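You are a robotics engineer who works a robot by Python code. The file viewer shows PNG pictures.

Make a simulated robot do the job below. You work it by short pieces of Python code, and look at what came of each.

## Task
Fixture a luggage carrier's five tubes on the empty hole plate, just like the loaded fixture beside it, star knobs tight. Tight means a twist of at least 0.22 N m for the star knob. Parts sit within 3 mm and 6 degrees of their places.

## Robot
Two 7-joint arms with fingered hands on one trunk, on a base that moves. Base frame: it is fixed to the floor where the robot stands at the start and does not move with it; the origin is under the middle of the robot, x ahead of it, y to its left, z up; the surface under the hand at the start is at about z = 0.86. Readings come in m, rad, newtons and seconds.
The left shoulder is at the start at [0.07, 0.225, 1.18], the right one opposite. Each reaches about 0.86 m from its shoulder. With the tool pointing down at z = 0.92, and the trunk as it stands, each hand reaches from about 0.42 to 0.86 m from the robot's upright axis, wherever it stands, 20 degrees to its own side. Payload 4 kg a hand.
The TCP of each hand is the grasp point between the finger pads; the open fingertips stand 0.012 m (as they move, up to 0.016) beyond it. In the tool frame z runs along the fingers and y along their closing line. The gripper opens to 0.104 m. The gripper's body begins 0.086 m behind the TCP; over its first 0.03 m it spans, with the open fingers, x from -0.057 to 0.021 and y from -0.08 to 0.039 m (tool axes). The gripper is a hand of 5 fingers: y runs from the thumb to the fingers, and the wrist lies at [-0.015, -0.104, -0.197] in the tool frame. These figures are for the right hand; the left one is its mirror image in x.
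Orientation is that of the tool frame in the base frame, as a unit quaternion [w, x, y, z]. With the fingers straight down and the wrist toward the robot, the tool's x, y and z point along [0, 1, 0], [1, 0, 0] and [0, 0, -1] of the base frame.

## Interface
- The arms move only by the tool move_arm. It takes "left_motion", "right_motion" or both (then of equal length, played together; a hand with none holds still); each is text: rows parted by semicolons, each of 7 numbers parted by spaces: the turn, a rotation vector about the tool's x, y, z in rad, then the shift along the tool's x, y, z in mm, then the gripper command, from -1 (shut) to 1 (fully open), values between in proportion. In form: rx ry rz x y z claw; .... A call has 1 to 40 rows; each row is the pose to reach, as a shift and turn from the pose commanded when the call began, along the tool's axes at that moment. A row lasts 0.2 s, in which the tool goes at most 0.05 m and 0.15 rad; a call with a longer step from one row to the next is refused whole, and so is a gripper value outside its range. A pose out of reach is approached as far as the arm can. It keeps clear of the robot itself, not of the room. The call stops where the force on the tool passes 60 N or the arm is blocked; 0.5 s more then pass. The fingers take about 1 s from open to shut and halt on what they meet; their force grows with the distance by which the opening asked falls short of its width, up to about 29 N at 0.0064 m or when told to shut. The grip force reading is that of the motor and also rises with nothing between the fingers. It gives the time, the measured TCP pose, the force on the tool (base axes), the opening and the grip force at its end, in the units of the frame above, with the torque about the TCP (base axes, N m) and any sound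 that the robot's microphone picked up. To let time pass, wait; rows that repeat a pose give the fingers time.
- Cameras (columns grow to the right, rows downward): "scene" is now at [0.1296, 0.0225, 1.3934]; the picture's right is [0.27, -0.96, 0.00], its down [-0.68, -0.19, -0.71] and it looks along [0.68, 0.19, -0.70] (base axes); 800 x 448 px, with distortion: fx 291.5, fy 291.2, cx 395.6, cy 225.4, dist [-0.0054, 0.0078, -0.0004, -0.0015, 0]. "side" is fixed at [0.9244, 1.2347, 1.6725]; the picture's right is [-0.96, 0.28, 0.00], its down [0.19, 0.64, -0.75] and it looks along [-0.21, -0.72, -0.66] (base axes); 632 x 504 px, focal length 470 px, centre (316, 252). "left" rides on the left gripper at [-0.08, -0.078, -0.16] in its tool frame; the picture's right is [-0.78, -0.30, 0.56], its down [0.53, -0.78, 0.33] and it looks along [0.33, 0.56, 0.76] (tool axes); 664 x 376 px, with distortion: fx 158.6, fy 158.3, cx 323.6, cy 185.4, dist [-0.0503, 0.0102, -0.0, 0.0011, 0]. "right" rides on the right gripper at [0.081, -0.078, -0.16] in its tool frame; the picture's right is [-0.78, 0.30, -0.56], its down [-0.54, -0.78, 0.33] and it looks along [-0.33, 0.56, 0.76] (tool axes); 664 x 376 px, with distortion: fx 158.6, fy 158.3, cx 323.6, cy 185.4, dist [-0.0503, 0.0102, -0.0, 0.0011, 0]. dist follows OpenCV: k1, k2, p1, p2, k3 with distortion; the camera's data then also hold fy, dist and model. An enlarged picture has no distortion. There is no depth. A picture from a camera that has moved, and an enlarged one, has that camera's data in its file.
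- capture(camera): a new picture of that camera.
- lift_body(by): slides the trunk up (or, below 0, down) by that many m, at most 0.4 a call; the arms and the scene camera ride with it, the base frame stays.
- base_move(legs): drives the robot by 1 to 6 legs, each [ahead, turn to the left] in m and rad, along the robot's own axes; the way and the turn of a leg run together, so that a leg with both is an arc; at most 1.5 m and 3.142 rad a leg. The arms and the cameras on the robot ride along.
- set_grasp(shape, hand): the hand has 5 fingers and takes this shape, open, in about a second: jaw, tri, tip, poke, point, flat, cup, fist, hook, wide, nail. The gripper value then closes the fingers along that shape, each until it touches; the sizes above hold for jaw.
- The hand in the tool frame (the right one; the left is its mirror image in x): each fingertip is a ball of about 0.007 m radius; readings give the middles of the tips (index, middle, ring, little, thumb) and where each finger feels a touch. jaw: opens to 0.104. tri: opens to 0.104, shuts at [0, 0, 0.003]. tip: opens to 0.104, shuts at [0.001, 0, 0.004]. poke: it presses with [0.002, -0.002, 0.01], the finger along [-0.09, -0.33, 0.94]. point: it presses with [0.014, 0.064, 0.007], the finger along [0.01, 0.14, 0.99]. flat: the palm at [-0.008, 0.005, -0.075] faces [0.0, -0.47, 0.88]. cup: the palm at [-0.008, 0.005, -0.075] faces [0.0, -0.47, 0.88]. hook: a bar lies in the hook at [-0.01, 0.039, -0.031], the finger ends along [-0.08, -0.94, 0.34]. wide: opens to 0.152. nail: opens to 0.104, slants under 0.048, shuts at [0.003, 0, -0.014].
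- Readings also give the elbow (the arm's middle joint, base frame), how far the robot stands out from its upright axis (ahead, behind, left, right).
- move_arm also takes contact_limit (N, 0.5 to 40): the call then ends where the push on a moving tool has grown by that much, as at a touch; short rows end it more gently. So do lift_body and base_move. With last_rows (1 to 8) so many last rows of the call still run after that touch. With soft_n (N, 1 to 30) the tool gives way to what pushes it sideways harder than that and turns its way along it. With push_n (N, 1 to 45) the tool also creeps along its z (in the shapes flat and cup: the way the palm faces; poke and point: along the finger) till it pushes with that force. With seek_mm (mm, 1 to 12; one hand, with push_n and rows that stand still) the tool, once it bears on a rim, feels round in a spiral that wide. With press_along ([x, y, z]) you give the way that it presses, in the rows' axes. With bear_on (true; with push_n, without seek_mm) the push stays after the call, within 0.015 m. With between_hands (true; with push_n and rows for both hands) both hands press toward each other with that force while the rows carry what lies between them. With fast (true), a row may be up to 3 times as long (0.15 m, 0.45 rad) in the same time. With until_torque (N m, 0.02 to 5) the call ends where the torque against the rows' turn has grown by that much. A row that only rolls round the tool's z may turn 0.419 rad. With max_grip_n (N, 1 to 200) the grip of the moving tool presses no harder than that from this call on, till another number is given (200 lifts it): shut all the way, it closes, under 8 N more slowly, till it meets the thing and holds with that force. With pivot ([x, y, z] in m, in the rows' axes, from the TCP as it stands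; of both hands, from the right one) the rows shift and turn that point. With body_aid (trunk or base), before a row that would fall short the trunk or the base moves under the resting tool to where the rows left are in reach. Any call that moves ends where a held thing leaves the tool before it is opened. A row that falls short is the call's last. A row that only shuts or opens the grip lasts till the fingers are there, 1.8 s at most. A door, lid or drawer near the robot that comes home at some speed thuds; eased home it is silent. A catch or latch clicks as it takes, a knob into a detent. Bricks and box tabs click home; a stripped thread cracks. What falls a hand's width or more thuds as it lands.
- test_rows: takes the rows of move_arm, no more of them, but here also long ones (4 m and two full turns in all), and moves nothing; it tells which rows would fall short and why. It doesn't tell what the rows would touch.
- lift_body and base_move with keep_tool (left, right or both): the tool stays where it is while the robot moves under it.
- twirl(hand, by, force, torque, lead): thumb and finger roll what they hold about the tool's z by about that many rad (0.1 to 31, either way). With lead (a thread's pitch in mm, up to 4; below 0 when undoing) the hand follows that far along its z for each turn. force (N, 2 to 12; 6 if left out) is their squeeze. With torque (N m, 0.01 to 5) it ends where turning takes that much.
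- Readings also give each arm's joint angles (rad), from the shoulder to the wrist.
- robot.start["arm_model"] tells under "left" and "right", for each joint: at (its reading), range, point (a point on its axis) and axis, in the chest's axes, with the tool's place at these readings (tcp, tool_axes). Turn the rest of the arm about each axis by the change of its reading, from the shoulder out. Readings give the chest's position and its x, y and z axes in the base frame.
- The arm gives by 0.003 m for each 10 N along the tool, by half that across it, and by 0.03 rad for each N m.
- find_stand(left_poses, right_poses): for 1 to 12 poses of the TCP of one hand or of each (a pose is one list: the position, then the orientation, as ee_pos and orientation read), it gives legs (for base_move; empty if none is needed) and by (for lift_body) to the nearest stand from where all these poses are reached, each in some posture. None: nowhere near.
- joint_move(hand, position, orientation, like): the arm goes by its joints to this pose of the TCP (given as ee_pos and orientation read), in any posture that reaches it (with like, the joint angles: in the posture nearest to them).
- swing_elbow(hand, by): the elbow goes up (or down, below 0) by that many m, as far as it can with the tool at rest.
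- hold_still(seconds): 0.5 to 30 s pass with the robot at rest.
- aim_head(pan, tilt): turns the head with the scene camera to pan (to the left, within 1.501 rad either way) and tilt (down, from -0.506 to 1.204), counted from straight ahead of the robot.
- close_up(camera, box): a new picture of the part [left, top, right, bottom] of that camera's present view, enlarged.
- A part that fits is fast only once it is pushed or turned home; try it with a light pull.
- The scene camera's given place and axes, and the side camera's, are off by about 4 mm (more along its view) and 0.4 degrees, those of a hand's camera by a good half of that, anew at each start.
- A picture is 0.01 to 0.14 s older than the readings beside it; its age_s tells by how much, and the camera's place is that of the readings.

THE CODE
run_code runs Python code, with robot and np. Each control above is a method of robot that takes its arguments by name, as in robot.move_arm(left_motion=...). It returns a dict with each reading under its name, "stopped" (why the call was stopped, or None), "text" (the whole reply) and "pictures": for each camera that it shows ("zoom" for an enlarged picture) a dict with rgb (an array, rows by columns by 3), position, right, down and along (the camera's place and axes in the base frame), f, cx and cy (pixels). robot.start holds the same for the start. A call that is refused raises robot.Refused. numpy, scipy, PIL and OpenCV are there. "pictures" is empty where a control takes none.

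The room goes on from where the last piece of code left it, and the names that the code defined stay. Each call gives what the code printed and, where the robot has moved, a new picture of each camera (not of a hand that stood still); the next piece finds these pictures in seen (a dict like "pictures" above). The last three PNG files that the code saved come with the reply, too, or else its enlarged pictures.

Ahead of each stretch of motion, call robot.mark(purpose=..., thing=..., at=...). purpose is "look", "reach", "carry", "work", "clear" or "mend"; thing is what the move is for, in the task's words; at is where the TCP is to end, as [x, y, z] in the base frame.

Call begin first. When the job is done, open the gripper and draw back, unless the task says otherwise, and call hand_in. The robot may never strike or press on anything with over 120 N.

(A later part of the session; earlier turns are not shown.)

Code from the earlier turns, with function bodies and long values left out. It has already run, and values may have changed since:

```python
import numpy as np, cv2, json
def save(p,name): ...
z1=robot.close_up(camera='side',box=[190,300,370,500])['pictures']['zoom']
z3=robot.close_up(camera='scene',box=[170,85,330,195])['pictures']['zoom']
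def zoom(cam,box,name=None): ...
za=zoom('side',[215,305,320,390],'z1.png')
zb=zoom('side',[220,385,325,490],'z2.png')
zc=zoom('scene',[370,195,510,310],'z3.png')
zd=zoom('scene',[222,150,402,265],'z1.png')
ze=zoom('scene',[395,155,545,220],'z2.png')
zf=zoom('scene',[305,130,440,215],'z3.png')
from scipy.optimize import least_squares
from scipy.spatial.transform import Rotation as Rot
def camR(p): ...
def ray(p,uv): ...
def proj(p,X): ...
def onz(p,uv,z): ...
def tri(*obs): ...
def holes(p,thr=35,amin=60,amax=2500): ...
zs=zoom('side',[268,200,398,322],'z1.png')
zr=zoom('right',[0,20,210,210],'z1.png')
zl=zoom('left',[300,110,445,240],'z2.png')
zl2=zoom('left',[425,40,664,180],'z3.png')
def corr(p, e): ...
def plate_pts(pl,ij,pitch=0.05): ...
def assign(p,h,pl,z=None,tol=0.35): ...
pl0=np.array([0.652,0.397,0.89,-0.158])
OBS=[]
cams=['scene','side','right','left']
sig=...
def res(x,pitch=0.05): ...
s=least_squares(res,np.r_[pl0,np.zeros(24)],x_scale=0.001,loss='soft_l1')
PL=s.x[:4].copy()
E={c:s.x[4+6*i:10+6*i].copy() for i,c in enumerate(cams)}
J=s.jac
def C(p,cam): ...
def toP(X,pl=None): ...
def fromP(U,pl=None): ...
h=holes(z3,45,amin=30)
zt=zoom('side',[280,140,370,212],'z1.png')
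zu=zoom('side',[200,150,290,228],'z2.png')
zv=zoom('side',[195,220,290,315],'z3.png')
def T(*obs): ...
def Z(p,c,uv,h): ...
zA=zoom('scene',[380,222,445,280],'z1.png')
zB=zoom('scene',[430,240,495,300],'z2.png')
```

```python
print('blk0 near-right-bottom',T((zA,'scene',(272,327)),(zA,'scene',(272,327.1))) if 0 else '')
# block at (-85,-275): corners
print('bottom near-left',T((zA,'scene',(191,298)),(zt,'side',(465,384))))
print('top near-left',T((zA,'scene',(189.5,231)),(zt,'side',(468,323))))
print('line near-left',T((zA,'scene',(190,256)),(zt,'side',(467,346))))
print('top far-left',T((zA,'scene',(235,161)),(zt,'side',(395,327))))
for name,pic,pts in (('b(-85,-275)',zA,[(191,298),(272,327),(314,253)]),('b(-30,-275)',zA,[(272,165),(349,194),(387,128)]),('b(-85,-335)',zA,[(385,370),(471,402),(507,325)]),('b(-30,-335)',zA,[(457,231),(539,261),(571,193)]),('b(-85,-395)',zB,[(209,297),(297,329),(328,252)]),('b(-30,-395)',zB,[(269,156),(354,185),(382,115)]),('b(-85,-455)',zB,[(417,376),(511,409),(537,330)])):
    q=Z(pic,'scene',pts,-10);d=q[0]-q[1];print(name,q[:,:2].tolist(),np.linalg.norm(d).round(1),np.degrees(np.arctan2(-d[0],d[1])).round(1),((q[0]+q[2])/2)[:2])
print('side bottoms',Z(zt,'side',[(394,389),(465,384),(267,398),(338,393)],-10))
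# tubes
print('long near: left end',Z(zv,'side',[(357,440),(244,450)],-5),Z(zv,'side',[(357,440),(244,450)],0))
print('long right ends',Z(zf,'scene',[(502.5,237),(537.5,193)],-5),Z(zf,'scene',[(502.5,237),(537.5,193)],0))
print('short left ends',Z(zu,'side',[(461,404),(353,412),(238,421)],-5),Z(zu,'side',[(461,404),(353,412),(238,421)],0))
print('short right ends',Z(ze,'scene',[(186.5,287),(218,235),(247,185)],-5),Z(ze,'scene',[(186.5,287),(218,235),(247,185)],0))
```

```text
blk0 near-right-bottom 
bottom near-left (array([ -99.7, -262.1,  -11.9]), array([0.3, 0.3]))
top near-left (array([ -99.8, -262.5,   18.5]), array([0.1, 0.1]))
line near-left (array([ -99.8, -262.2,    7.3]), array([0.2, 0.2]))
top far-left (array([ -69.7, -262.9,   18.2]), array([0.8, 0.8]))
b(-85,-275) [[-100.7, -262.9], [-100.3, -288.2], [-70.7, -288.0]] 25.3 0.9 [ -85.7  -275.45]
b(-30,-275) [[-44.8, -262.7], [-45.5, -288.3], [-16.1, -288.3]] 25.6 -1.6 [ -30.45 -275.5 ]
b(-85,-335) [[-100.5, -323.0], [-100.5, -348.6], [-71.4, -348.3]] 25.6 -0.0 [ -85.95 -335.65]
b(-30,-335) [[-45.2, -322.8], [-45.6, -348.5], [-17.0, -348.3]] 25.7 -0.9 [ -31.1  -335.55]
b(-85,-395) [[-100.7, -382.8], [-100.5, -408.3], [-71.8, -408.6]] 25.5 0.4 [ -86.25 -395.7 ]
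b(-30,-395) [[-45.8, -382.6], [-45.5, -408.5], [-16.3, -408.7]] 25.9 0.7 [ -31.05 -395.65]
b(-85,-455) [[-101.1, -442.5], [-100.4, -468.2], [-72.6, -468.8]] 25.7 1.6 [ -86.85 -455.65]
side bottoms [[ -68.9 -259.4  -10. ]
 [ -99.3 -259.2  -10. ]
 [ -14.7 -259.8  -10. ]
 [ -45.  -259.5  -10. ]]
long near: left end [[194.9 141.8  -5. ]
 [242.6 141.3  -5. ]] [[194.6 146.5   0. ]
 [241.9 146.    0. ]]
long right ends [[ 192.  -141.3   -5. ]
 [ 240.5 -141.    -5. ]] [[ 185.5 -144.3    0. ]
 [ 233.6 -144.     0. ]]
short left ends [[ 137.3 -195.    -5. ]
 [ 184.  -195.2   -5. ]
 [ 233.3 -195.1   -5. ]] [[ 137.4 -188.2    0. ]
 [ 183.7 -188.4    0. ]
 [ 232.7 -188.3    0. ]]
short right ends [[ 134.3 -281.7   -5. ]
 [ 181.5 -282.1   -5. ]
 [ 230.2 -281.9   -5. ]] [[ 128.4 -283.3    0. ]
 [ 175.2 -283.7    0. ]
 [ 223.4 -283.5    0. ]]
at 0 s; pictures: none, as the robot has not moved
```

```python
def draw(p,cam,lines,name=None,scale=2,crop=None,pl=None,col=(0,255,0)):
    q=C(p,cam) if cam else p
    im=cv2.resize(p['rgb'],None,fx=scale,fy=scale,interpolation=cv2.INTER_CUBIC).copy()
    for L in lines:
        uv=(proj(q,fromP(L,pl))+0.5)*scale-0.5
        if np.abs(uv).max()>1e4: continue
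        cv2.polylines(im,[np.round(uv*16).astype(np.int32)],False,col,1,cv2.LINE_AA,4)
    if crop is not None: im=im[crop[1]*scale:crop[3]*scale,crop[0]*scale:crop[2]*scale]
    if name: save(im,name)
    return im
def circ(c,r,ax=2,n=40):
    t=np.linspace(0,2*np.pi,n);L=np.tile(np.array(c,float),(n,1));a,b=[i for i in range(3) if i!=ax]
    L[:,a]+=r*np.cos(t);L[:,b]+=r*np.sin(t);return L
def rect(c,du,dv,yaw=0):
    P=np.array([[-1,-1],[1,-1],[1,1],[-1,1],[-1,-1]])*[du/2,dv/2]
    cs,sn=np.cos(yaw),np.sin(yaw);P=P@np.array([[cs,sn],[-sn,cs]])
    return np.c_[P+c[:2],np.full(5,c[2])]
def blockL(u,v,h,yaw=0): return [rect([u,v,h],30,26,yaw),rect([u,v,h+19],30,26,yaw),rect([u,v,h+30],30,26,yaw)]
def pinL(u,v,h): return [circ([u,v,h],9),circ([u,v,h+42],7.5),circ([u,v,h+40.5],9)]
L=[]
for u in (-85,-30):
    for v in (-275,-335,-395,-455): L+=blockL(u,v,-12)
for v in (-275,-335,-395,-455): L+=pinL(25,v,-12)
L.append(circ([-30,-455,-12],8))
draw(zt,'side',L,'z1.png');draw(zB,'scene',L,'z2.png',scale=2)
R0=np.array([165,385])
L=[]
for i in (-1,1):
    for j in (-3,3):L+=pinL(165+50*i,385+50*j,0)
    for j in (-1,1):L+=blockL(165+50*i,385+50*j,0)
    for j in (-1,1):L.append(circ([165+50*i,385+140*j,27],8,1))
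for j in (-2,0,2):
    L+=blockL(165,385+50*j,0,np.pi/2)
    for i in (-1,1):L.append(circ([165+41.5*i,385+50*j,27],8,0))
for j in (-1,1):
    L+=[rect([165,385+50*j,45],130,24),circ([165,385+50*j,65],4),circ([165,385+50*j,65],18)]
draw(zb,'side',L,'z3.png')
```

```text
at 0 s; pictures: z1.png, z2.png, z3.png
```

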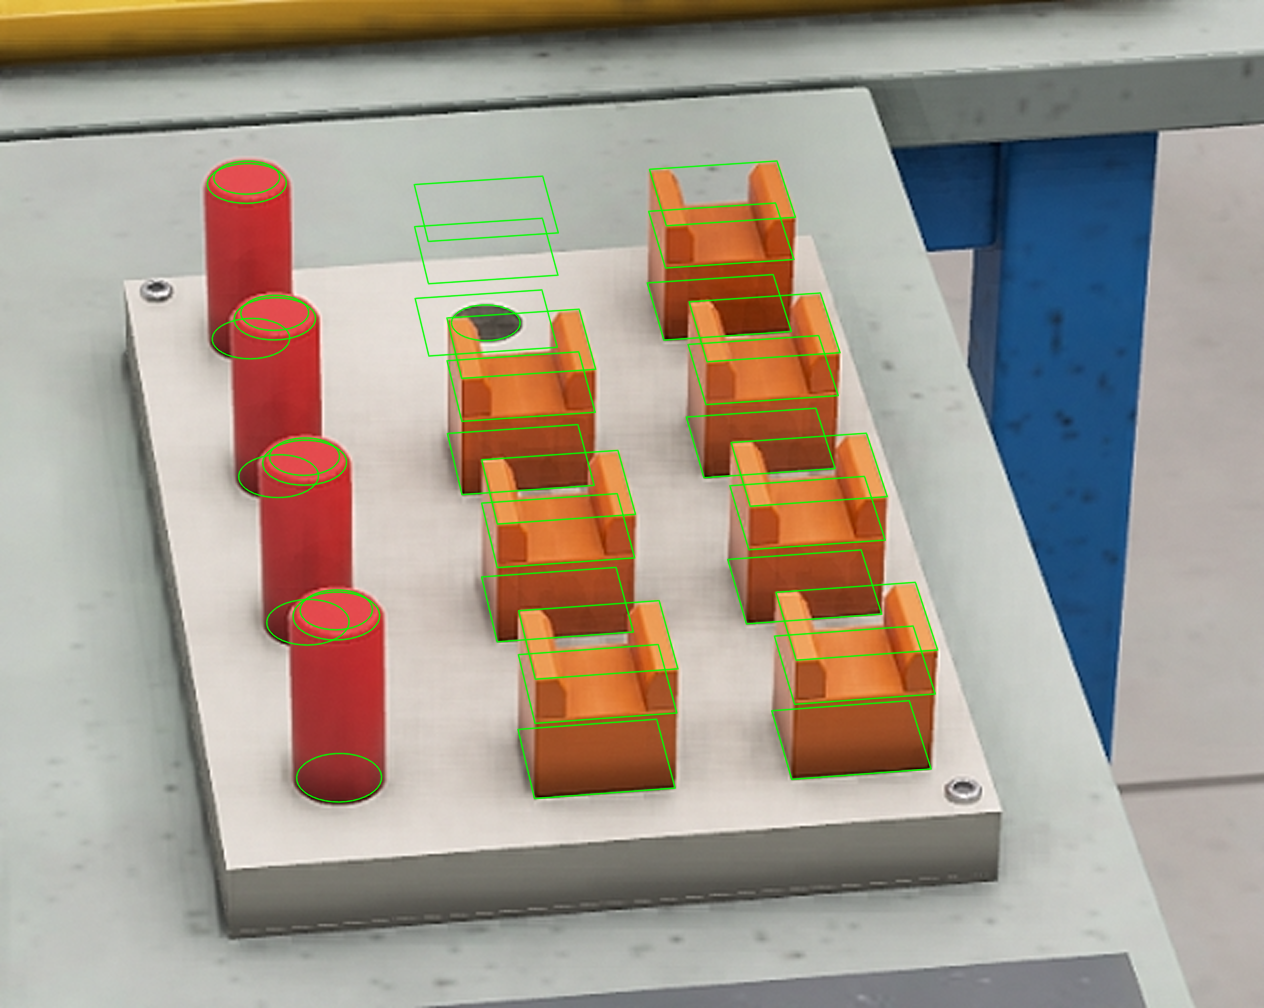

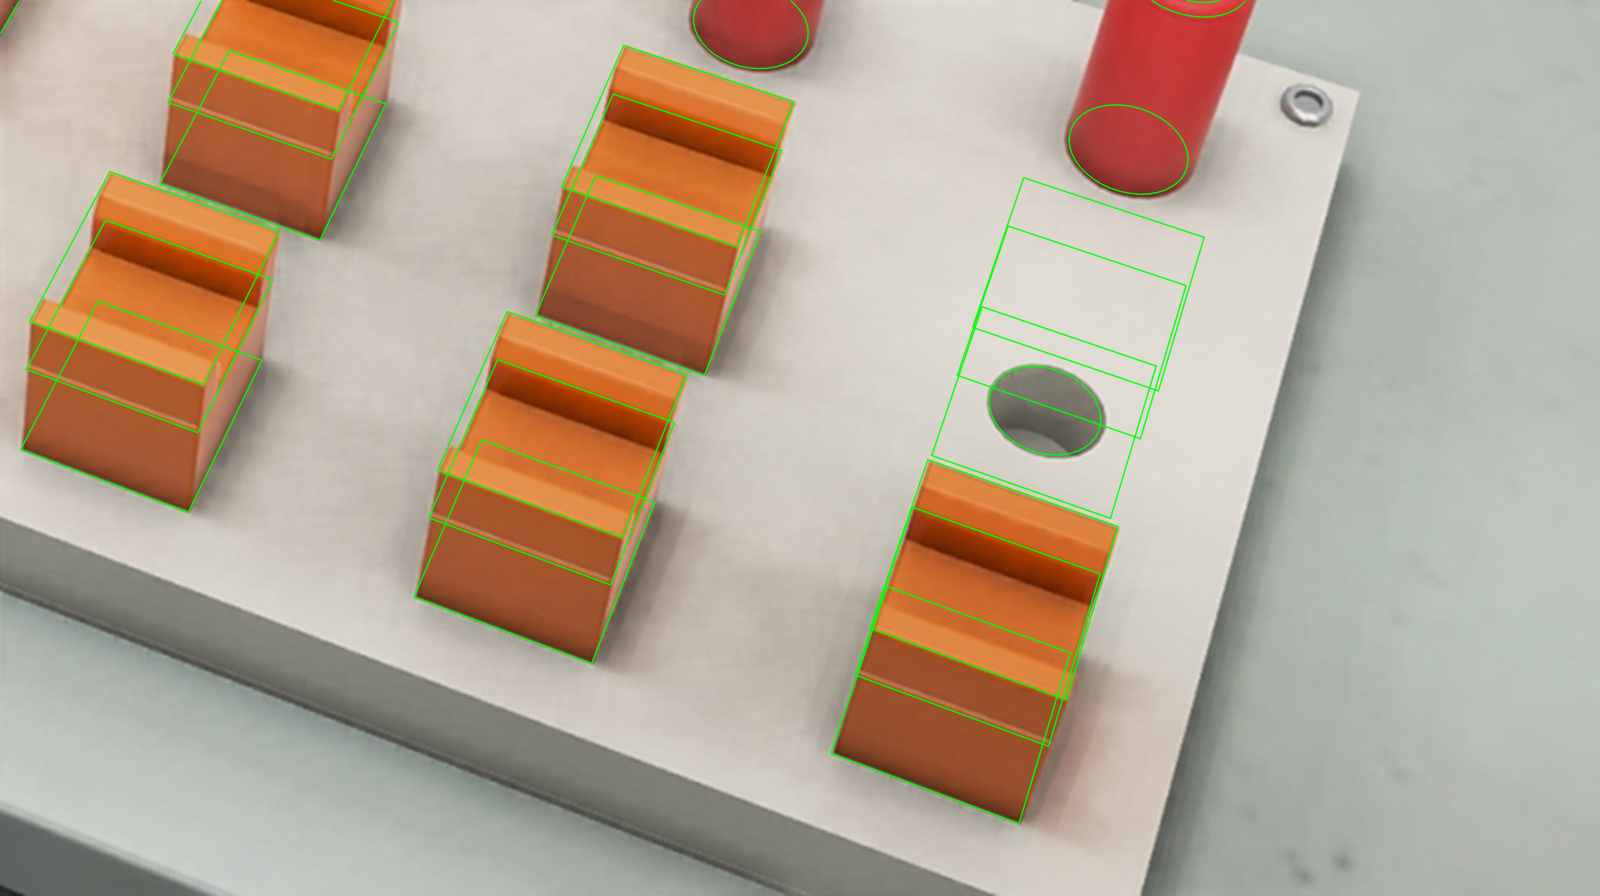

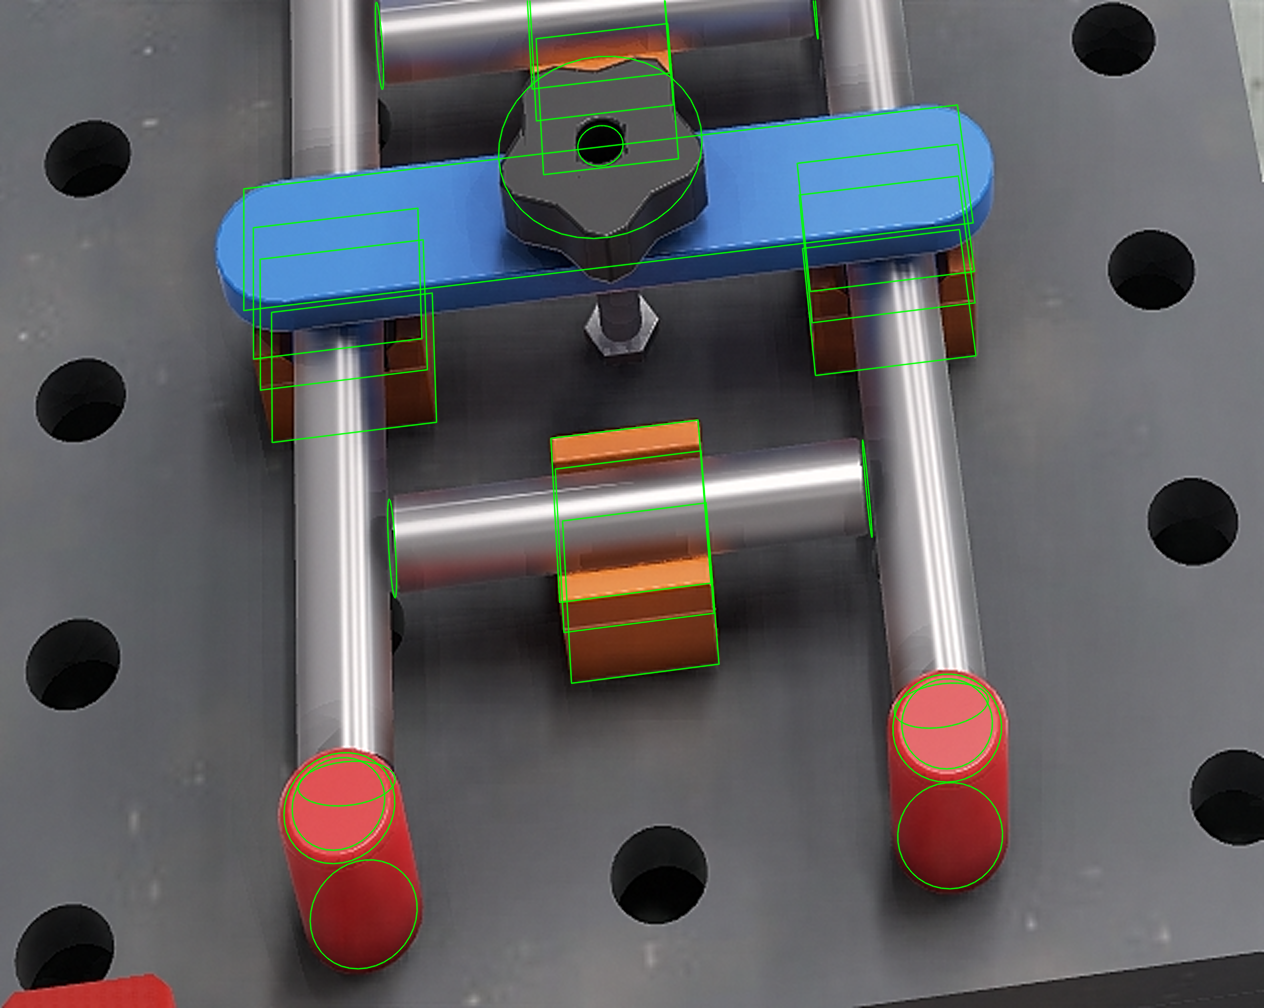

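```python
S=robot.start['pictures']
print('table back edge',Z(zu,'side',[(33,500),(52,250),(70,32)],-30),Z(ze,'scene',[(30,68),(400,160),(790,268)],-30))
print('table front edge',Z(zc,'scene',[(10,298),(300,440)],-30))
zw=zoom('scene',[20,110,180,220],'z1.png')
zw2=zoom('side',[150,0,260,120],'z2.png')
AM=robot.start['arm_model']
def fk(hand,q,full=False):
    m=AM[hand];R=np.eye(3);t=np.zeros(3);pts=[]
    for i in range(7):
        a=np.array(m['axis'][i]);a/=np.linalg.norm(a);p=np.array(m['point'][i])
        Ri=Rot.from_rotvec(a*(q[i]-m['at'][i])).as_matrix()
        pts.append(R@p+t)
        t=R@(p-Ri@p)+t;R=R@Ri
    P=R@np.array(m['tcp'])+t;RR=R@np.array(m['tool_axes']).T
    return (P,RR,np.array(pts)) if full else (P,RR)
def Ryaw(yaw,lean=0,side=0):
    # tool down, tool y at heading yaw; lean>0 tips the wrist back toward the thumb side
    y=np.array([np.cos(yaw),np.sin(yaw),0]);z=np.array([0,0,-1.]);x=np.cross(y,z)
    return np.c_[x,y,z]@Rot.from_rotvec([-lean,side,0]).as_matrix()
print(Ryaw(0),Ryaw(0,0.3))
def ik(hand,P,R,q0,w=0.02):
    rg=np.array(AM[hand]['range']);mid=rg.mean(1);hw=(rg[:,1]-rg[:,0])/2
    def f(q):
        p,r=fk(hand,q)
        return np.r_[(p-P)*10,Rot.from_matrix(r@R.T).as_rotvec(),w*((q-mid)/hw)**3]
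    s=least_squares(f,np.clip(q0,rg[:,0]+1e-3,rg[:,1]-1e-3),bounds=(rg[:,0],rg[:,1]),max_nfev=60)
    return s.x,np.linalg.norm(s.fun[:3])*100,np.linalg.norm(s.fun[3:6]),np.min(np.minimum(s.x-rg[:,0],rg[:,1]-s.x))
jobs=[('pin pick',25,-455,20,0),('pin pick',25,-275,20,0),('blk pick',-85,-455,10,0),('blk pick',-85,-275,10,0),('blk pick90',-85,-275,10,90),('blk pick-90',-85,-275,10,-90),('blk pick-90',-85,-455,10,-90),
('pin',-50,150,35,30),('pin',50,150,35,30),('pin',-50,-150,35,0),('blk',-50,50,22,0),('blk',-50,-50,22,0),('blk90',0,100,22,90),('blk90',0,-100,22,90),('blk0',0,100,22,0),
('long',243,0,-7,0),('short',233,-240,-7,0),('short90',233,-240,-7,90),('strap',296,-266,-22,0),('strap',281,-476,-22,0),('knob',0,50,65,0),('strap pl',0,50,70,90)]
def evalstand(bu,bv,zc_,hand='right',hd=0):
    q0=np.array(robot.start[hand+'_joint angles']);out=[]
    Rb=Rot.from_rotvec([0,0,np.radians(hd)]).as_matrix()
    for n,u,v,h,yw in jobs:
        P=Rb.T@np.array([(u-bu)/1000,(v-bv)/1000,0.89+h/1000-zc_])
        q,ep,er,mg=ik(hand,P,Ryaw(np.radians(yw-hd)),q0)
        el=fk(hand,q,True)[2][3]
        print(f'{n:11s}{u:5d}{v:5d}{yw:4d} err {ep:5.1f} {er:.3f} margin {mg:.2f}',q.round(2),el.round(2))
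print(toP([[0,0,0]]))
evalstand(-520,-130,1.18)
```

```text
table back edge [[ 323.6 -183.5  -30. ]
 [ 324.  -377.3  -30. ]
 [ 323.7 -584.7  -30. ]] [[ 323.4 -110.9  -30. ]
 [ 326.  -347.1  -30. ]
 [ 318.3 -564.   -30. ]]
table front edge [[-157.3 -177.8  -30. ]
 [-170.1 -361.4  -30. ]]
[[ 0.  1.  0.]
 [ 1.  0.  0.]
 [ 0.  0. -1.]] [[ 0.      0.9553  0.2955]
 [ 1.      0.      0.    ]
 [ 0.      0.2955 -0.9553]]
[[-580.1152 -486.642  -889.8151]]
pin pick      25 -455   0 err   0.0 0.000 margin 0.57 [ 1.32  1.22 -1.5   1.94 -2.21  0.99 -2.24] [ 0.2  -0.53 -0.03]
pin pick      25 -275   0 err   0.0 0.000 margin 0.53 [ 1.52  0.77 -1.74  1.99 -2.34  1.23 -1.74] [ 0.32 -0.44 -0.02]
blk pick     -85 -455   0 err   0.0 0.000 margin 0.21 [ 0.79  1.48 -1.08  2.31 -2.36  1.01 -2.11] [ 0.11 -0.55 -0.03]
blk pick     -85 -275   0 err   0.0 0.001 margin 0.15 [ 1.46  0.87 -1.78  2.36 -2.49  1.42 -1.52] [ 0.3  -0.46 -0.03]
blk pick90   -85 -275  90 err   7.7 0.300 margin 0.00 [ 2.12  0.77 -2.57  2.21 -1.97  0.26 -3.  ] [ 0.29 -0.45  0.11]
blk pick-90  -85 -275 -90 err   0.0 0.000 margin 0.37 [ 1.87  0.28 -2.18  1.9  -1.48  1.64 -0.06] [ 0.38 -0.3   0.08]
blk pick-90  -85 -455 -90 err   0.0 0.000 margin 0.25 [ 1.81  0.89 -2.15  2.08 -1.88  1.76 -0.39] [ 0.29 -0.47  0.04]
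pin          -50  150  30 err   0.0 0.001 margin 0.05 [ 1.54 -0.35 -1.73  1.23 -2.16  1.15 -1.9 ] [ 0.37 -0.09 -0.01]
pin           50  150  30 err   1.6 0.031 margin 0.00 [ 1.43 -0.4  -1.58  0.82 -2.17  1.02 -2.29] [ 0.36 -0.08 -0.04]
pin          -50 -150   0 err   0.0 0.000 margin 0.42 [ 1.74  0.37 -1.93  2.09 -2.24  1.37 -1.27] [ 0.38 -0.33  0.05]
blk          -50   50   0 err   0.0 0.000 margin 0.18 [ 1.63 -0.22 -1.84  1.51 -2.14  1.43 -1.29] [ 0.39 -0.13  0.01]
blk          -50  -50   0 err   0.0 0.000 margin 0.45 [ 1.72  0.05 -1.93  1.84 -2.16  1.38 -1.2 ] [ 0.4  -0.22  0.04]
blk90          0  100  90 err   5.7 0.277 margin 0.00 [ 1.72 -0.14 -2.03  1.3  -1.57  0.44 -3.  ] [ 0.39 -0.16  0.04]
blk90          0 -100  90 err   5.4 0.281 margin 0.00 [ 2.05  0.19 -2.47  1.79 -1.57  0.04 -3.  ] [ 0.37 -0.27  0.14]
blk0           0  100   0 err   0.0 0.001 margin 0.03 [ 1.54 -0.37 -1.78  1.12 -2.17  1.37 -1.52] [ 0.37 -0.09 -0.01]
long         243    0   0 err  13.1 0.199 margin 0.00 [ 1.36 -0.4  -1.6   0.21 -2.2   0.7  -2.25] [ 0.36 -0.08 -0.06]
short        233 -240   0 err   0.0 0.000 margin 0.65 [ 1.48  0.25 -1.77  0.88 -1.99  0.86 -2.28] [ 0.39 -0.29 -0.03]
short90      233 -240  90 err  10.4 0.298 margin 0.00 [ 1.45  0.07 -2.57  0.16 -2.86 -1.12 -1.81] [ 0.4  -0.24 -0.06]
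strap        296 -266   0 err   3.9 0.065 margin 0.11 [ 1.38 -0.05 -1.61  0.14 -1.76  0.69 -2.85] [ 0.39 -0.19 -0.06]
strap        281 -476   0 err   3.9 0.089 margin 0.00 [ 1.4   0.4  -1.71  0.43 -1.58  0.64 -3.  ] [ 0.38 -0.34 -0.05]
knob           0   50   0 err   0.0 0.000 margin 0.19 [ 1.7  -0.21 -1.8   1.36 -2.05  1.38 -1.46] [ 0.39 -0.14  0.04]
strap pl       0   50  90 err   5.6 0.281 margin 0.00 [ 1.79  0.03 -1.95  1.48 -1.57  0.53 -3.  ] [ 0.39 -0.22  0.07]
at 0 s; pictures: z1.png, z2.png
```

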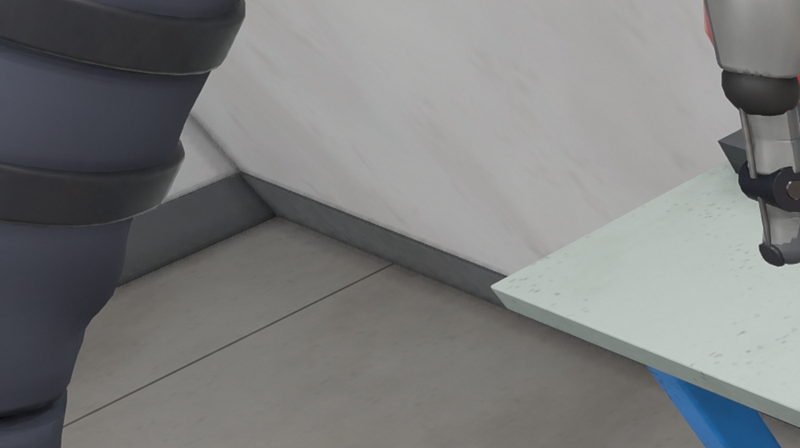

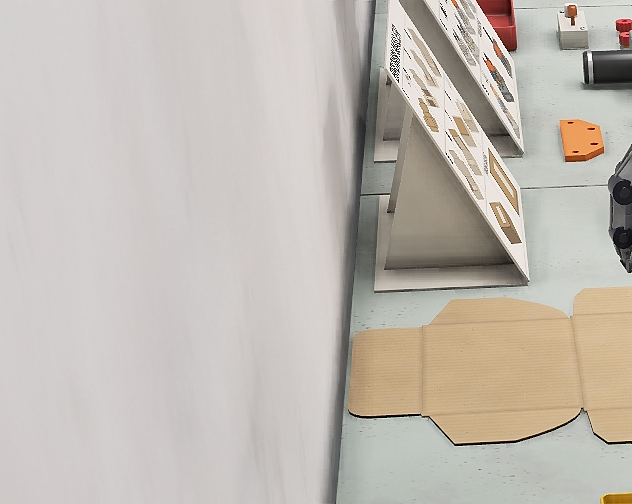

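```python
print('wall foot',Z(zw,'scene',[(275,215),(390,263),(490,303)],-890))
import io,contextlib
def best(hand,P,R,seeds):
    b=None
    for q0 in seeds:
        q,ep,er,mg=ik(hand,P,R,np.array(q0))
        sc=mg-ep*0.1-er*10
        if b is None or sc>b[0]: b=(sc,q,ep,er,mg)
    return b
def ev(hand,bu,bv,zc_,jobs,hd=0):
    q0=np.array(robot.start[hand+'_joint angles'])
    Rb=Rot.from_rotvec([0,0,np.radians(hd)]).as_matrix()
    for n,u,v,h,yw in jobs:
        P=Rb.T@np.array([(u-bu)/1000,(v-bv)/1000,0.89+h/1000-zc_])
        q,ep,er,mg=ik(hand,P,Ryaw(np.radians(yw-hd)),q0)
        el=fk(hand,q,True)[2][3]
        print(f'{hand[0]} {n:11s}{u:5d}{v:5d}{yw:4d} err {ep:5.1f} {er:.3f} margin {mg:.2f}',q.round(2),el.round(2))
jl=[('pin pick',25,-275,20,0),('pin pick',25,-335,20,0),('blk pick',-85,-275,10,0),('blk pick',-85,-335,10,0),('blk pick',-85,-395,10,0),('blk pick',-85,-455,10,0),('blk pick',-85,-275,10,-90),('blk pick',-85,-395,10,-90),
('pin',-50,150,35,0),('pin',50,150,35,0),('pin',-50,-150,35,0),('blk',-50,50,22,0),('blk',-50,-50,22,0),('blk90',0,100,22,90),('blk90',0,-100,22,90),('blk-90',0,100,22,-90),('blk-90',0,-100,22,-90),
('long',243,0,-7,0),('short',233,-240,-7,0),('short-90',233,-240,-7,-90),('strap',296,-266,-22,0),('strap',281,-476,-22,0),('knob',224,-338,-20,-30),('knob',0,50,65,0)]
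ev('left',-520,-200,1.18,jl)
```

```text
wall foot [[ 326.8 2908.1 -890. ]
 [ 324.4 2514.8 -890. ]
 [ 326.  2207.2 -890. ]]
l pin pick      25 -275   0 err   0.0 0.000 margin 0.52 [ 1.47  0.12 -1.67  1.61  0.81 -1.44  1.58] [ 0.4   0.25 -0.04]
l pin pick      25 -335   0 err   0.0 0.000 margin 0.34 [ 1.44 -0.06 -1.65  1.42  0.81 -1.45  1.56] [ 0.4   0.19 -0.04]
l blk pick     -85 -275   0 err   0.0 0.000 margin 0.45 [ 1.56  0.08 -1.83  1.94  0.85 -1.56  1.95] [ 0.4   0.23 -0.01]
l blk pick     -85 -335   0 err   0.0 0.000 margin 0.32 [ 1.52 -0.09 -1.79  1.75  0.87 -1.58  1.91] [ 0.4   0.18 -0.02]
l blk pick     -85 -395   0 err   0.0 0.001 margin 0.15 [ 1.45 -0.25 -1.73  1.53  0.83 -1.61  1.83] [ 0.38  0.12 -0.04]
l blk pick     -85 -455   0 err   1.3 0.029 margin 0.00 [ 1.26 -0.4  -1.57  1.3   0.62 -1.65  1.65] [ 0.35  0.08 -0.09]
l blk pick     -85 -275 -90 err   0.0 0.000 margin 0.74 [ 1.18  0.37 -1.36  1.77  1.38 -1.07 -0.26] [ 0.36  0.33 -0.12]
l blk pick     -85 -395 -90 err   0.0 0.000 margin 0.42 [ 1.25  0.02 -1.44  1.47  1.34 -1.02 -0.18] [ 0.38  0.21 -0.1 ]
l pin          -50  150   0 err   0.0 0.000 margin 0.34 [ 0.52  1.41 -0.65  2.18  0.93 -1.07  0.82] [ 0.12  0.55 -0.05]
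l pin           50  150   0 err   0.0 0.000 margin 0.69 [ 0.95  1.16 -0.98  1.82  0.97 -1.12  0.66] [ 0.2   0.52 -0.08]
l pin          -50 -150   0 err   0.0 0.000 margin 0.37 [ 1.55  0.52 -1.75  2.15  0.81 -1.49  1.71] [ 0.37  0.37 -0.01]
l blk          -50   50   0 err   0.0 0.000 margin 0.24 [ 1.    1.18 -1.19  2.27  0.74 -1.28  1.13] [ 0.19  0.52 -0.07]
l blk          -50  -50   0 err   0.0 0.000 margin 0.25 [ 1.29  0.88 -1.52  2.26  0.69 -1.45  1.43] [ 0.29  0.47 -0.06]
l blk90          0  100  90 err   0.0 0.000 margin 0.25 [ 1.75  0.71 -2.04  1.75  1.31 -1.76  2.59] [0.33 0.43 0.04]
l blk90          0 -100  90 err   0.0 0.000 margin 0.17 [ 1.81  0.13 -2.12  1.49  1.67 -1.7   2.83] [0.39 0.25 0.07]
l blk-90         0  100 -90 err   0.0 0.000 margin 0.63 [ 1.1   1.03 -1.09  1.46  1.94 -1.38 -1.25] [ 0.24  0.5  -0.08]
l blk-90         0 -100 -90 err   0.0 0.000 margin 0.80 [ 1.16  0.7  -1.19  1.62  1.7  -1.21 -0.79] [ 0.32  0.42 -0.1 ]
l long         243    0   0 err   0.0 0.000 margin 0.76 [ 1.21  0.36 -1.08  0.87  0.8  -1.03  0.49] [ 0.37  0.32 -0.1 ]
l short        233 -240   0 err   0.1 0.002 margin 0.16 [ 1.36 -0.24 -1.34  0.34  0.83 -0.94  0.73] [ 0.38  0.13 -0.06]
l short-90     233 -240 -90 err  16.0 0.313 margin 0.09 [ 1.39 -0.18 -1.38  0.13  1.97 -0.96 -1.46] [ 0.39  0.15 -0.06]
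l strap        296 -266   0 err  23.0 0.284 margin 0.08 [ 1.32 -0.32 -1.52  0.13  0.9  -0.53  0.79] [ 0.37  0.1  -0.07]
l strap        281 -476   0 err  85.6 0.599 margin 0.00 [ 1.24 -0.4  -1.57  0.34  0.39 -0.36  1.45] [ 0.35  0.08 -0.1 ]
l knob         224 -338 -30 err   8.5 0.131 margin 0.00 [ 1.32 -0.4  -1.21  0.13  1.05 -0.63  0.04] [ 0.36  0.08 -0.07]
l knob           0   50   0 err   0.0 0.000 margin 0.40 [ 1.3   1.11 -1.34  2.12  0.91 -1.27  1.06] [ 0.23  0.51 -0.04]
at 0 s; pictures: none, as the robot has not moved
```

```python
zw3=zoom('scene',[55,135,105,175],'z1.png')
import time
def jac(hand,q):
    m=AM[hand];R=np.eye(3);t=np.zeros(3);ax=[];pt=[]
    for i in range(7):
        a=np.array(m['axis'][i]);a/=np.linalg.norm(a);p=np.array(m['point'][i])
        ax.append(R@a);pt.append(R@p+t)
        Ri=cv2.Rodrigues(a*(q[i]-m['at'][i]))[0]
        t=R@(p-Ri@p)+t;R=R@Ri
    P=R@np.array(m['tcp'])+t;RR=R@np.array(m['tool_axes']).T
    ax=np.array(ax);pt=np.array(pt)
    return P,RR,np.r_[np.cross(ax,P-pt).T,ax.T],pt
def ik2(hand,P,R,q0,n=40):
    rg=np.array(AM[hand]['range']);mid=rg.mean(1);hw=(rg[:,1]-rg[:,0])/2;q=np.array(q0,float)
    W=np.array([4,4,4,1,1,1.])
    for k in range(n):
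        p,r,J,pt=jac(hand,q);e=np.r_[P-p,cv2.Rodrigues(R@r.T)[0].ravel()]*W;J=J*W[:,None]
        Jp=J.T@np.linalg.inv(J@J.T+1e-3*np.eye(6));g=-((q-mid)/hw)**5*(0.3 if k<n-8 else 0)
        dq=Jp@e+(np.eye(7)-Jp@J)@g;dq*=min(1,0.4/(np.abs(dq).max()+1e-9))
        q=np.clip(q+dq,rg[:,0],rg[:,1])
    p,r,J,pt=jac(hand,q)
    return q,np.linalg.norm(P-p)*1000,np.linalg.norm(cv2.Rodrigues(R@r.T)[0]),np.min(np.minimum(q-rg[:,0],rg[:,1]-q))
JL=[('pin pick',25,-455,20,0),('blk pick',-85,-275,10,0),('blk pick',-85,-455,10,0),
('pin',50,150,35,10),('pin',-50,-150,35,0),('blk',-50,50,22,0),('blk',-50,-50,22,0),('blk-90',0,100,22,-90),('blk-90',0,-100,22,-90),
('long',243,0,-7,0),('short',233,-240,-7,0),('strap',296,-266,-22,0),('strap',281,-476,-22,0),('knob',224,-338,-20,-20),('knob',0,50,65,0),('knob',0,-50,65,0),('strap-90',0,50,70,-90)]
def evs(bu,bv,hd,zc_,jobs=JL,hand='left',show=False):
    q0=np.array([1.3,0.6,-1.4,1.8,1.0,-1.3,0.9]);Rb=Rot.from_rotvec([0,0,np.radians(hd)]).as_matrix();o=[]
    for n,u,v,h,yw in jobs:
        P=Rb.T@np.array([(u-bu)/1000,(v-bv)/1000,0.89+h/1000-zc_])
        q,ep,er,mg=ik2(hand,P,Ryaw(np.radians(yw-hd)),q0)
        o.append(mg if ep<1 and er<0.01 else -ep/100-er)
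        if show:print(f'{n:10s}{u:5d}{v:5d}{yw:4d} err {ep:5.1f} {er:.3f} margin {mg:.2f}',q.round(2))
    return np.array(o)
t0=time.time()
for hd in (10,-10):
  for su in (-420,-380,-340):
    for sv in (-260,-200,-140):
        c,s_=np.cos(np.radians(hd)),np.sin(np.radians(hd))
        bu=su-(70*c-225*s_);bv=sv-(70*s_+225*c)
        print(hd,su,sv,round(bu),round(bv),evs(bu,bv,hd,1.18).round(2))
print(time.time()-t0)
```

```text
10 -420 -260 -450 -494 [0.52 0.03 0.23 1.1  0.22 0.7  0.42 0.1  0.52 0.45 0.83 0.52 0.03 0.7  0.82 0.55 0.21]
10 -420 -200 -450 -434 [ 0.5   0.05  0.36  1.07  0.15  0.52  0.29  0.28  0.6   0.75  0.72  0.42 -0.32  0.58  0.65  0.43  0.32]
10 -420 -140 -450 -374 [ 0.32  0.12  0.25  0.88  0.12  0.37  0.2   0.39  0.68  0.91  0.6   0.27 -1.38  0.44  0.5   0.34  0.42]
10 -380 -260 -410 -494 [ 0.43 -0.49  0.13  1.15  0.1   0.6   0.31  0.19  0.57  0.85  0.93  0.7   0.28  0.81  0.7   0.43  0.25]
10 -380 -200 -410 -434 [ 0.45 -0.32  0.28  0.93  0.02  0.42  0.18  0.33  0.65  1.04  0.83  0.59  0.07  0.68  0.53  0.3   0.36]
10 -380 -140 -410 -374 [ 0.31  0.01  0.19  0.75 -0.06  0.27  0.08  0.44  0.7   1.05  0.7   0.47 -2.1   0.54  0.38  0.21  0.45]
10 -340 -260 -370 -494 [ 0.31 -1.17  0.04  1.03 -0.09  0.52  0.22  0.24  0.62  1.1   0.89  0.83  0.39  0.9   0.6   0.32  0.28]
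10 -340 -200 -370 -434 [ 0.41 -0.89  0.2   0.81 -0.56  0.33  0.07  0.37  0.66  1.09  0.82  0.71  0.22  0.77  0.42  0.18  0.39]
10 -340 -140 -370 -374 [ 0.28 -0.41  0.12  0.63 -0.71  0.17 -0.21  0.49  0.55  1.03  0.77  0.58  0.    0.62  0.27  0.08  0.49]
-10 -420 -260 -528 -469 [0.51 0.03 0.23 0.98 0.22 0.65 0.42 0.11 0.62 0.45 1.01 0.57 0.21 1.04 0.77 0.55 0.22]
-10 -420 -200 -528 -409 [ 0.49  0.05  0.35  0.94  0.15  0.52  0.29  0.32  0.71  0.75  0.96  0.55 -0.35  0.91  0.65  0.43  0.37]
-10 -420 -140 -528 -349 [ 0.48  0.12  0.36  0.88  0.12  0.37  0.2   0.47  0.77  0.91  0.92  0.42 -0.64  0.77  0.5   0.34  0.49]
-10 -380 -260 -488 -469 [ 0.43 -0.5   0.13  0.85  0.1   0.54  0.31  0.24  0.67  0.85  0.98  0.95  0.61  1.05  0.65  0.43  0.31]
-10 -380 -200 -488 -409 [ 0.44 -0.32  0.28  0.81  0.02  0.42  0.18  0.43  0.75  1.04  0.91  0.93  0.41  1.01  0.53  0.3   0.45]
-10 -380 -140 -488 -349 [ 0.44  0.01  0.33  0.75 -0.06  0.27  0.08  0.57  0.7   1.11  0.85  0.8  -0.23  0.87  0.38  0.21  0.57]
-10 -340 -260 -448 -469 [ 0.31 -1.22  0.04  0.73 -0.1   0.43  0.22  0.35  0.63  1.1   0.94  1.    0.73  0.96  0.53  0.32  0.38]
-10 -340 -200 -448 -409 [ 0.39 -0.9   0.2   0.69 -0.59  0.33  0.07  0.51  0.66  1.17  0.86  0.94  0.55  0.96  0.42  0.18  0.51]
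-10 -340 -140 -448 -349 [ 0.4  -0.41  0.3   0.63 -0.73  0.17 -0.23  0.57  0.55  1.1   0.8   0.9   0.33  0.92  0.27  0.08  0.61]
10.724277257919312
at 0 s; pictures: z1.png
```

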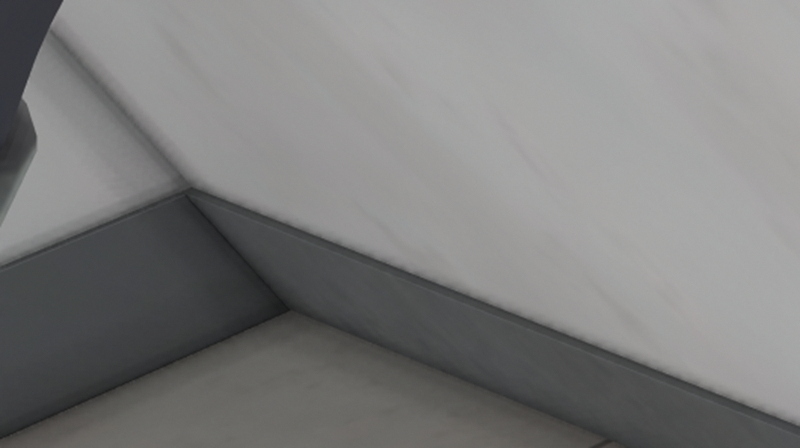

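```python
X0=onz(C(zw3,'scene'),[(289,310)],0)[0]
for H in (0.15,0.2,0.25,0.3):print(H,Z(zw3,'scene',[(187,195),(191,187)],-890+H*1000),toP(X0).round())
J1=[('pin pick',25,-455,20,0),('blk pick',-85,-275,10,0),('blk pick',-85,-455,10,0),('pin',50,150,35,20),('pin',50,150,110,20),('pin',-50,150,35,20),('blk',50,50,22,0),('blk',-50,50,22,0),('blk90',0,100,22,90),('blk90',0,-100,22,90),('blk90',0,-100,100,90),('blk-90',0,-100,22,-90),('blk-90',0,0,22,-90),('blk-90',0,100,22,-90)]
evs(-580,-487,8.8,1.18,J1,show=True)
robot.mark(purpose='reach',thing='stop pin',at=fromP([25,-275,20])[0].tolist())
r=robot.set_grasp(shape='tri',hand='left')
print(r['text'])
```

```text
0.15 [[ 295.4 2765.7 -740. ]
 [ 302.6 2775.3 -740. ]] [[ 326. 2900. -890.]]
0.2 [[ 265.1 2636.2 -690. ]
 [ 272.  2645.3 -690. ]] [[ 326. 2900. -890.]]
0.25 [[ 234.8 2506.6 -640. ]
 [ 241.5 2515.4 -640. ]] [[ 326. 2900. -890.]]
0.3 [[ 204.5 2377.  -590. ]
 [ 210.9 2385.4 -590. ]] [[ 326. 2900. -890.]]
pin pick     25 -455   0 err   0.0 0.000 margin 0.57 [ 1.33  0.17 -1.48  1.44  0.74 -1.32  1.18]
blk pick    -85 -275   0 err   0.0 0.000 margin 0.46 [ 1.19  0.81 -1.4   2.05  0.71 -1.3   1.14]
blk pick    -85 -455   0 err   0.0 0.000 margin 0.53 [ 1.36  0.28 -1.61  1.88  0.7  -1.48  1.5 ]
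pin          50  150  20 err   0.0 0.000 margin 0.53 [ 1.32  0.75 -1.09  0.56  1.25 -0.93 -0.05]
pin          50  150  20 err   0.0 0.000 margin 0.56 [ 1.46  0.77 -1.11  0.6   1.22 -1.07 -0.03]
pin         -50  150  20 err   0.0 0.000 margin 1.08 [ 1.16  1.17 -1.15  1.2   1.27 -0.92  0.24]
blk          50   50   0 err   0.0 0.000 margin 0.90 [ 1.23  0.84 -1.11  0.93  1.36 -0.95 -0.14]
blk         -50   50   0 err   0.0 0.000 margin 1.08 [ 1.11  1.19 -1.16  1.43  1.37 -0.88  0.07]
blk90         0  100  90 err   0.0 0.000 margin 0.46 [ 1.37  0.73 -1.39  0.93  0.78 -1.54  1.64]
blk90         0 -100  90 err   0.0 0.000 margin 0.26 [ 1.53  0.55 -1.74  1.28  1.06 -1.74  2.15]
blk90         0 -100  90 err   0.0 0.000 margin 0.23 [ 1.76  0.55 -1.87  1.31  1.23 -1.77  2.12]
blk-90        0 -100 -90 err   0.0 0.000 margin 0.36 [ 1.32  0.56 -1.13  0.63  1.84 -1.65 -1.67]
blk-90        0    0 -90 err  27.2 0.012 margin 0.01 [ 1.46  0.44 -1.12  0.05  1.71 -1.81 -2.07]
blk-90        0  100 -90 err  83.7 0.044 margin 0.00 [ 1.5   0.55 -1.16  0.03  1.68 -1.88 -2.18]
clock: 0.9
left_ee_pos: [0.4597, 0.402, 1.1407]
left_orientation: [0.0, 0.707, 0.707, 0.0]
left_force: [0.2, -0.2, 0.0]
left_moment: [0.0, -0.02, -0.01]
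left_opening: 0.1023
left_grasp_force: 0.1
left_shape: tri
left_fingertips: [[-0.0091, 0.0582, 0.0027], [0.0086, 0.0597, 0.004], [0.0247, -0.007, -0.0516], [0.0369, -0.0082, -0.0559], [-0.0004, -0.0597, 0.002]]
left_joint angles: [0.857, 1.253, -0.152, 2.007, 1.314, -1.761, 0.469]
left_elbow: [0.1636, 0.5372, 1.1232]
right_ee_pos: [0.5787, -0.0769, 1.2042]
right_orientation: [0.0, 0.708, 0.707, -0.001]
right_force: [0.4, -0.2, -0.5]
right_moment: [0.01, 0.0, 0.01]
right_opening: 0.1035
right_grasp_force: 0.1
right_shape: jaw
right_fingertips: [[0.0063, 0.0583, 0.003], [-0.0117, 0.0588, 0.0038], [-0.0282, 0.0588, 0.0], [-0.0425, 0.0564, -0.0187], [-0.0004, -0.0591, 0.0015]]
right_joint angles: [1.796, 0.426, -1.178, 1.573, -1.96, 1.766, -2.11]
right_elbow: [0.3675, -0.3471, 1.2561]
trunk travel left (down, up): [-0.675, 0.265]
robot x, y, heading: [-0.0003, -0.0018, 0.001]
stands out: [0.656, 0.27, 0.613, 0.42]
chest position: [0.0008, -0.0001, 1.1803]
chest axes: [[1.0, 0.0, -0.0001], [0.0, 1.0, -0.0001], [0.0001, 0.0001, 1.0]]
head pan, tilt: [0.274, 0.782]
at 1 s; pictures: scene, side
```

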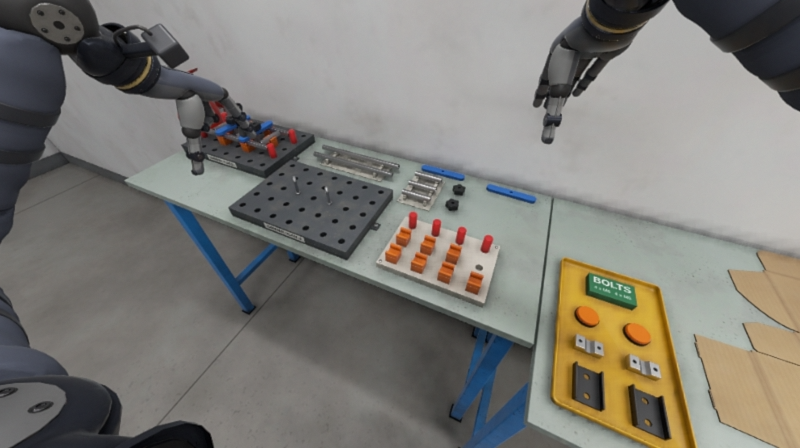

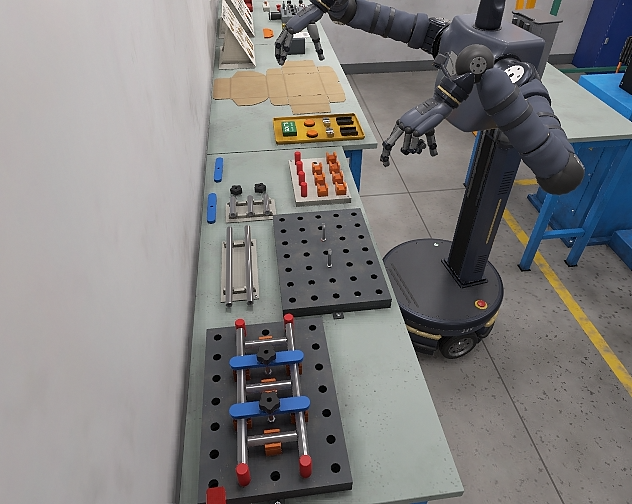

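```python
zh=zoom('side',[370,85,475,175],'z1.png')
zh2=zoom('scene',[165,60,270,180],'z2.png')
def Rq(q): return Rot.from_quat([q[1],q[2],q[3],q[0]]).as_matrix()
def pose(r,hand='left'): return np.array(r[hand+'_ee_pos']),Rq(r[hand+'_orientation'])
P,R=pose(r)
def onplane_tool(p,cam,uv,P,R,x):
    q=C(p,cam);d=ray(q,uv)@R;o=(q['position']-P)@R;t=(x/1000-o[0])/d[:,0];return ((o+d*t[:,None])*1000).round(1)
tips=np.array(r['left_fingertips'])@R.T+P
print(proj(C(zh,'side'),tips).round(1));print(proj(C(zh2,'scene'),tips).round(1))
print(r['left_ee_pos'],r['left_orientation'])
```

```text
[[ 99.3 411.9]
 [112.8 437.5]
 [306.9 305.3]
 [325.9 309.5]
 [378.1 379.4]]
[[526.1 277.2]
 [496.8 273. ]
 [308.1 215.6]
 [275.5 202.6]
 [326.5 409.8]]
[0.4597, 0.402, 1.1407] [0.0, 0.707, 0.707, 0.0]
at 1 s; pictures: z1.png, z2.png
```

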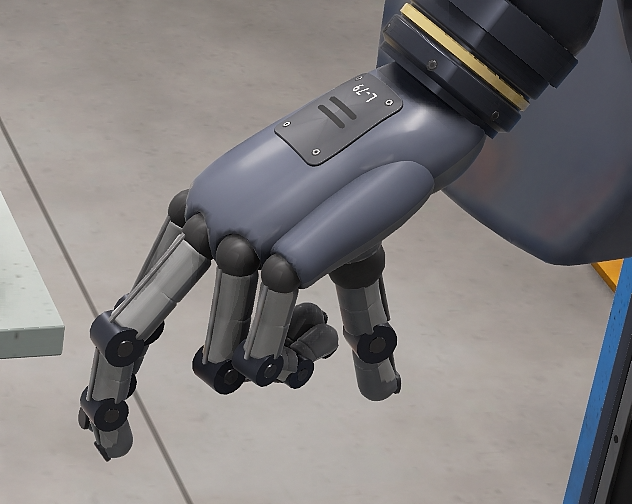

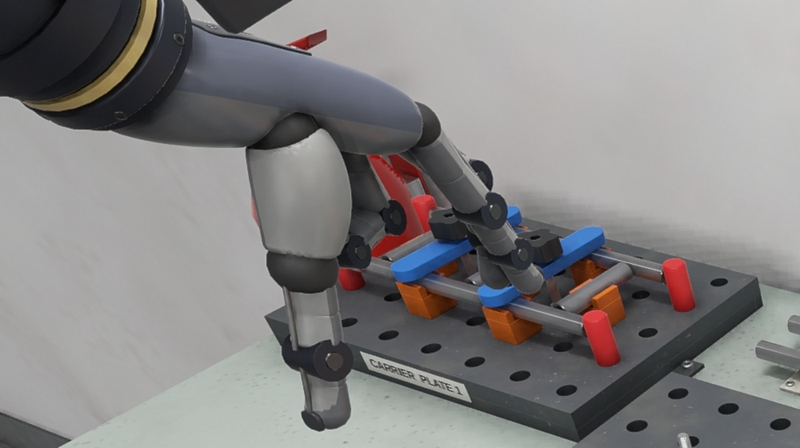

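```python
print('middle MCP,PIP,DIP,tip',onplane_tool(zh,'side',[(198,232),(112,340),(103,410),(113,440)],P,R,9))
print('ring MCP,PIP,DIP',onplane_tool(zh,'side',[(237,252),(218,373),(288,370)],P,R,26))
print('little MCP,PIP',onplane_tool(zh,'side',[(281,272),(256,365)],P,R,43))
print('thumb MCP,IP,tip',onplane_tool(zh,'side',[(360,268),(370,340),(378,381)],P,R,0))
print('thumb (scene) MCP,IP,tip',onplane_tool(zh2,'scene',[(301,262),(316,355),(327,410)],P,R,0))
print('index (scene) MCP,PIP,DIP',onplane_tool(zh2,'scene',[(420,122),(478,207),(507,252),(526,277)],P,R,-9))
```

```text
middle MCP,PIP,DIP,tip [[  9.   34.8 -79.9]
 [  9.   65.  -39.6]
 [  9.   65.5  -9.4]
 [  9.   59.7   4.9]]
ring MCP,PIP,DIP [[ 26.   26.6 -78.9]
 [ 26.   27.2 -28.8]
 [ 26.   -2.6 -25.4]]
little MCP,PIP [[ 43.   16.7 -77.9]
 [ 43.   21.1 -40.4]]
thumb MCP,IP,tip [[  0.  -42.  -49.9]
 [  0.  -52.3 -17.1]
 [ -0.  -59.5   2.4]]
thumb (scene) MCP,IP,tip [[ -0.  -38.7 -50.7]
 [  0.  -51.9 -18.3]
 [  0.  -59.3   2.5]]
index (scene) MCP,PIP,DIP [[ -9.   32.9 -77.6]
 [ -9.   45.7 -36.7]
 [ -9.   52.5 -12.6]
 [ -9.   58.2   2.7]]
at 1 s; pictures: none, as the robot has not moved
```

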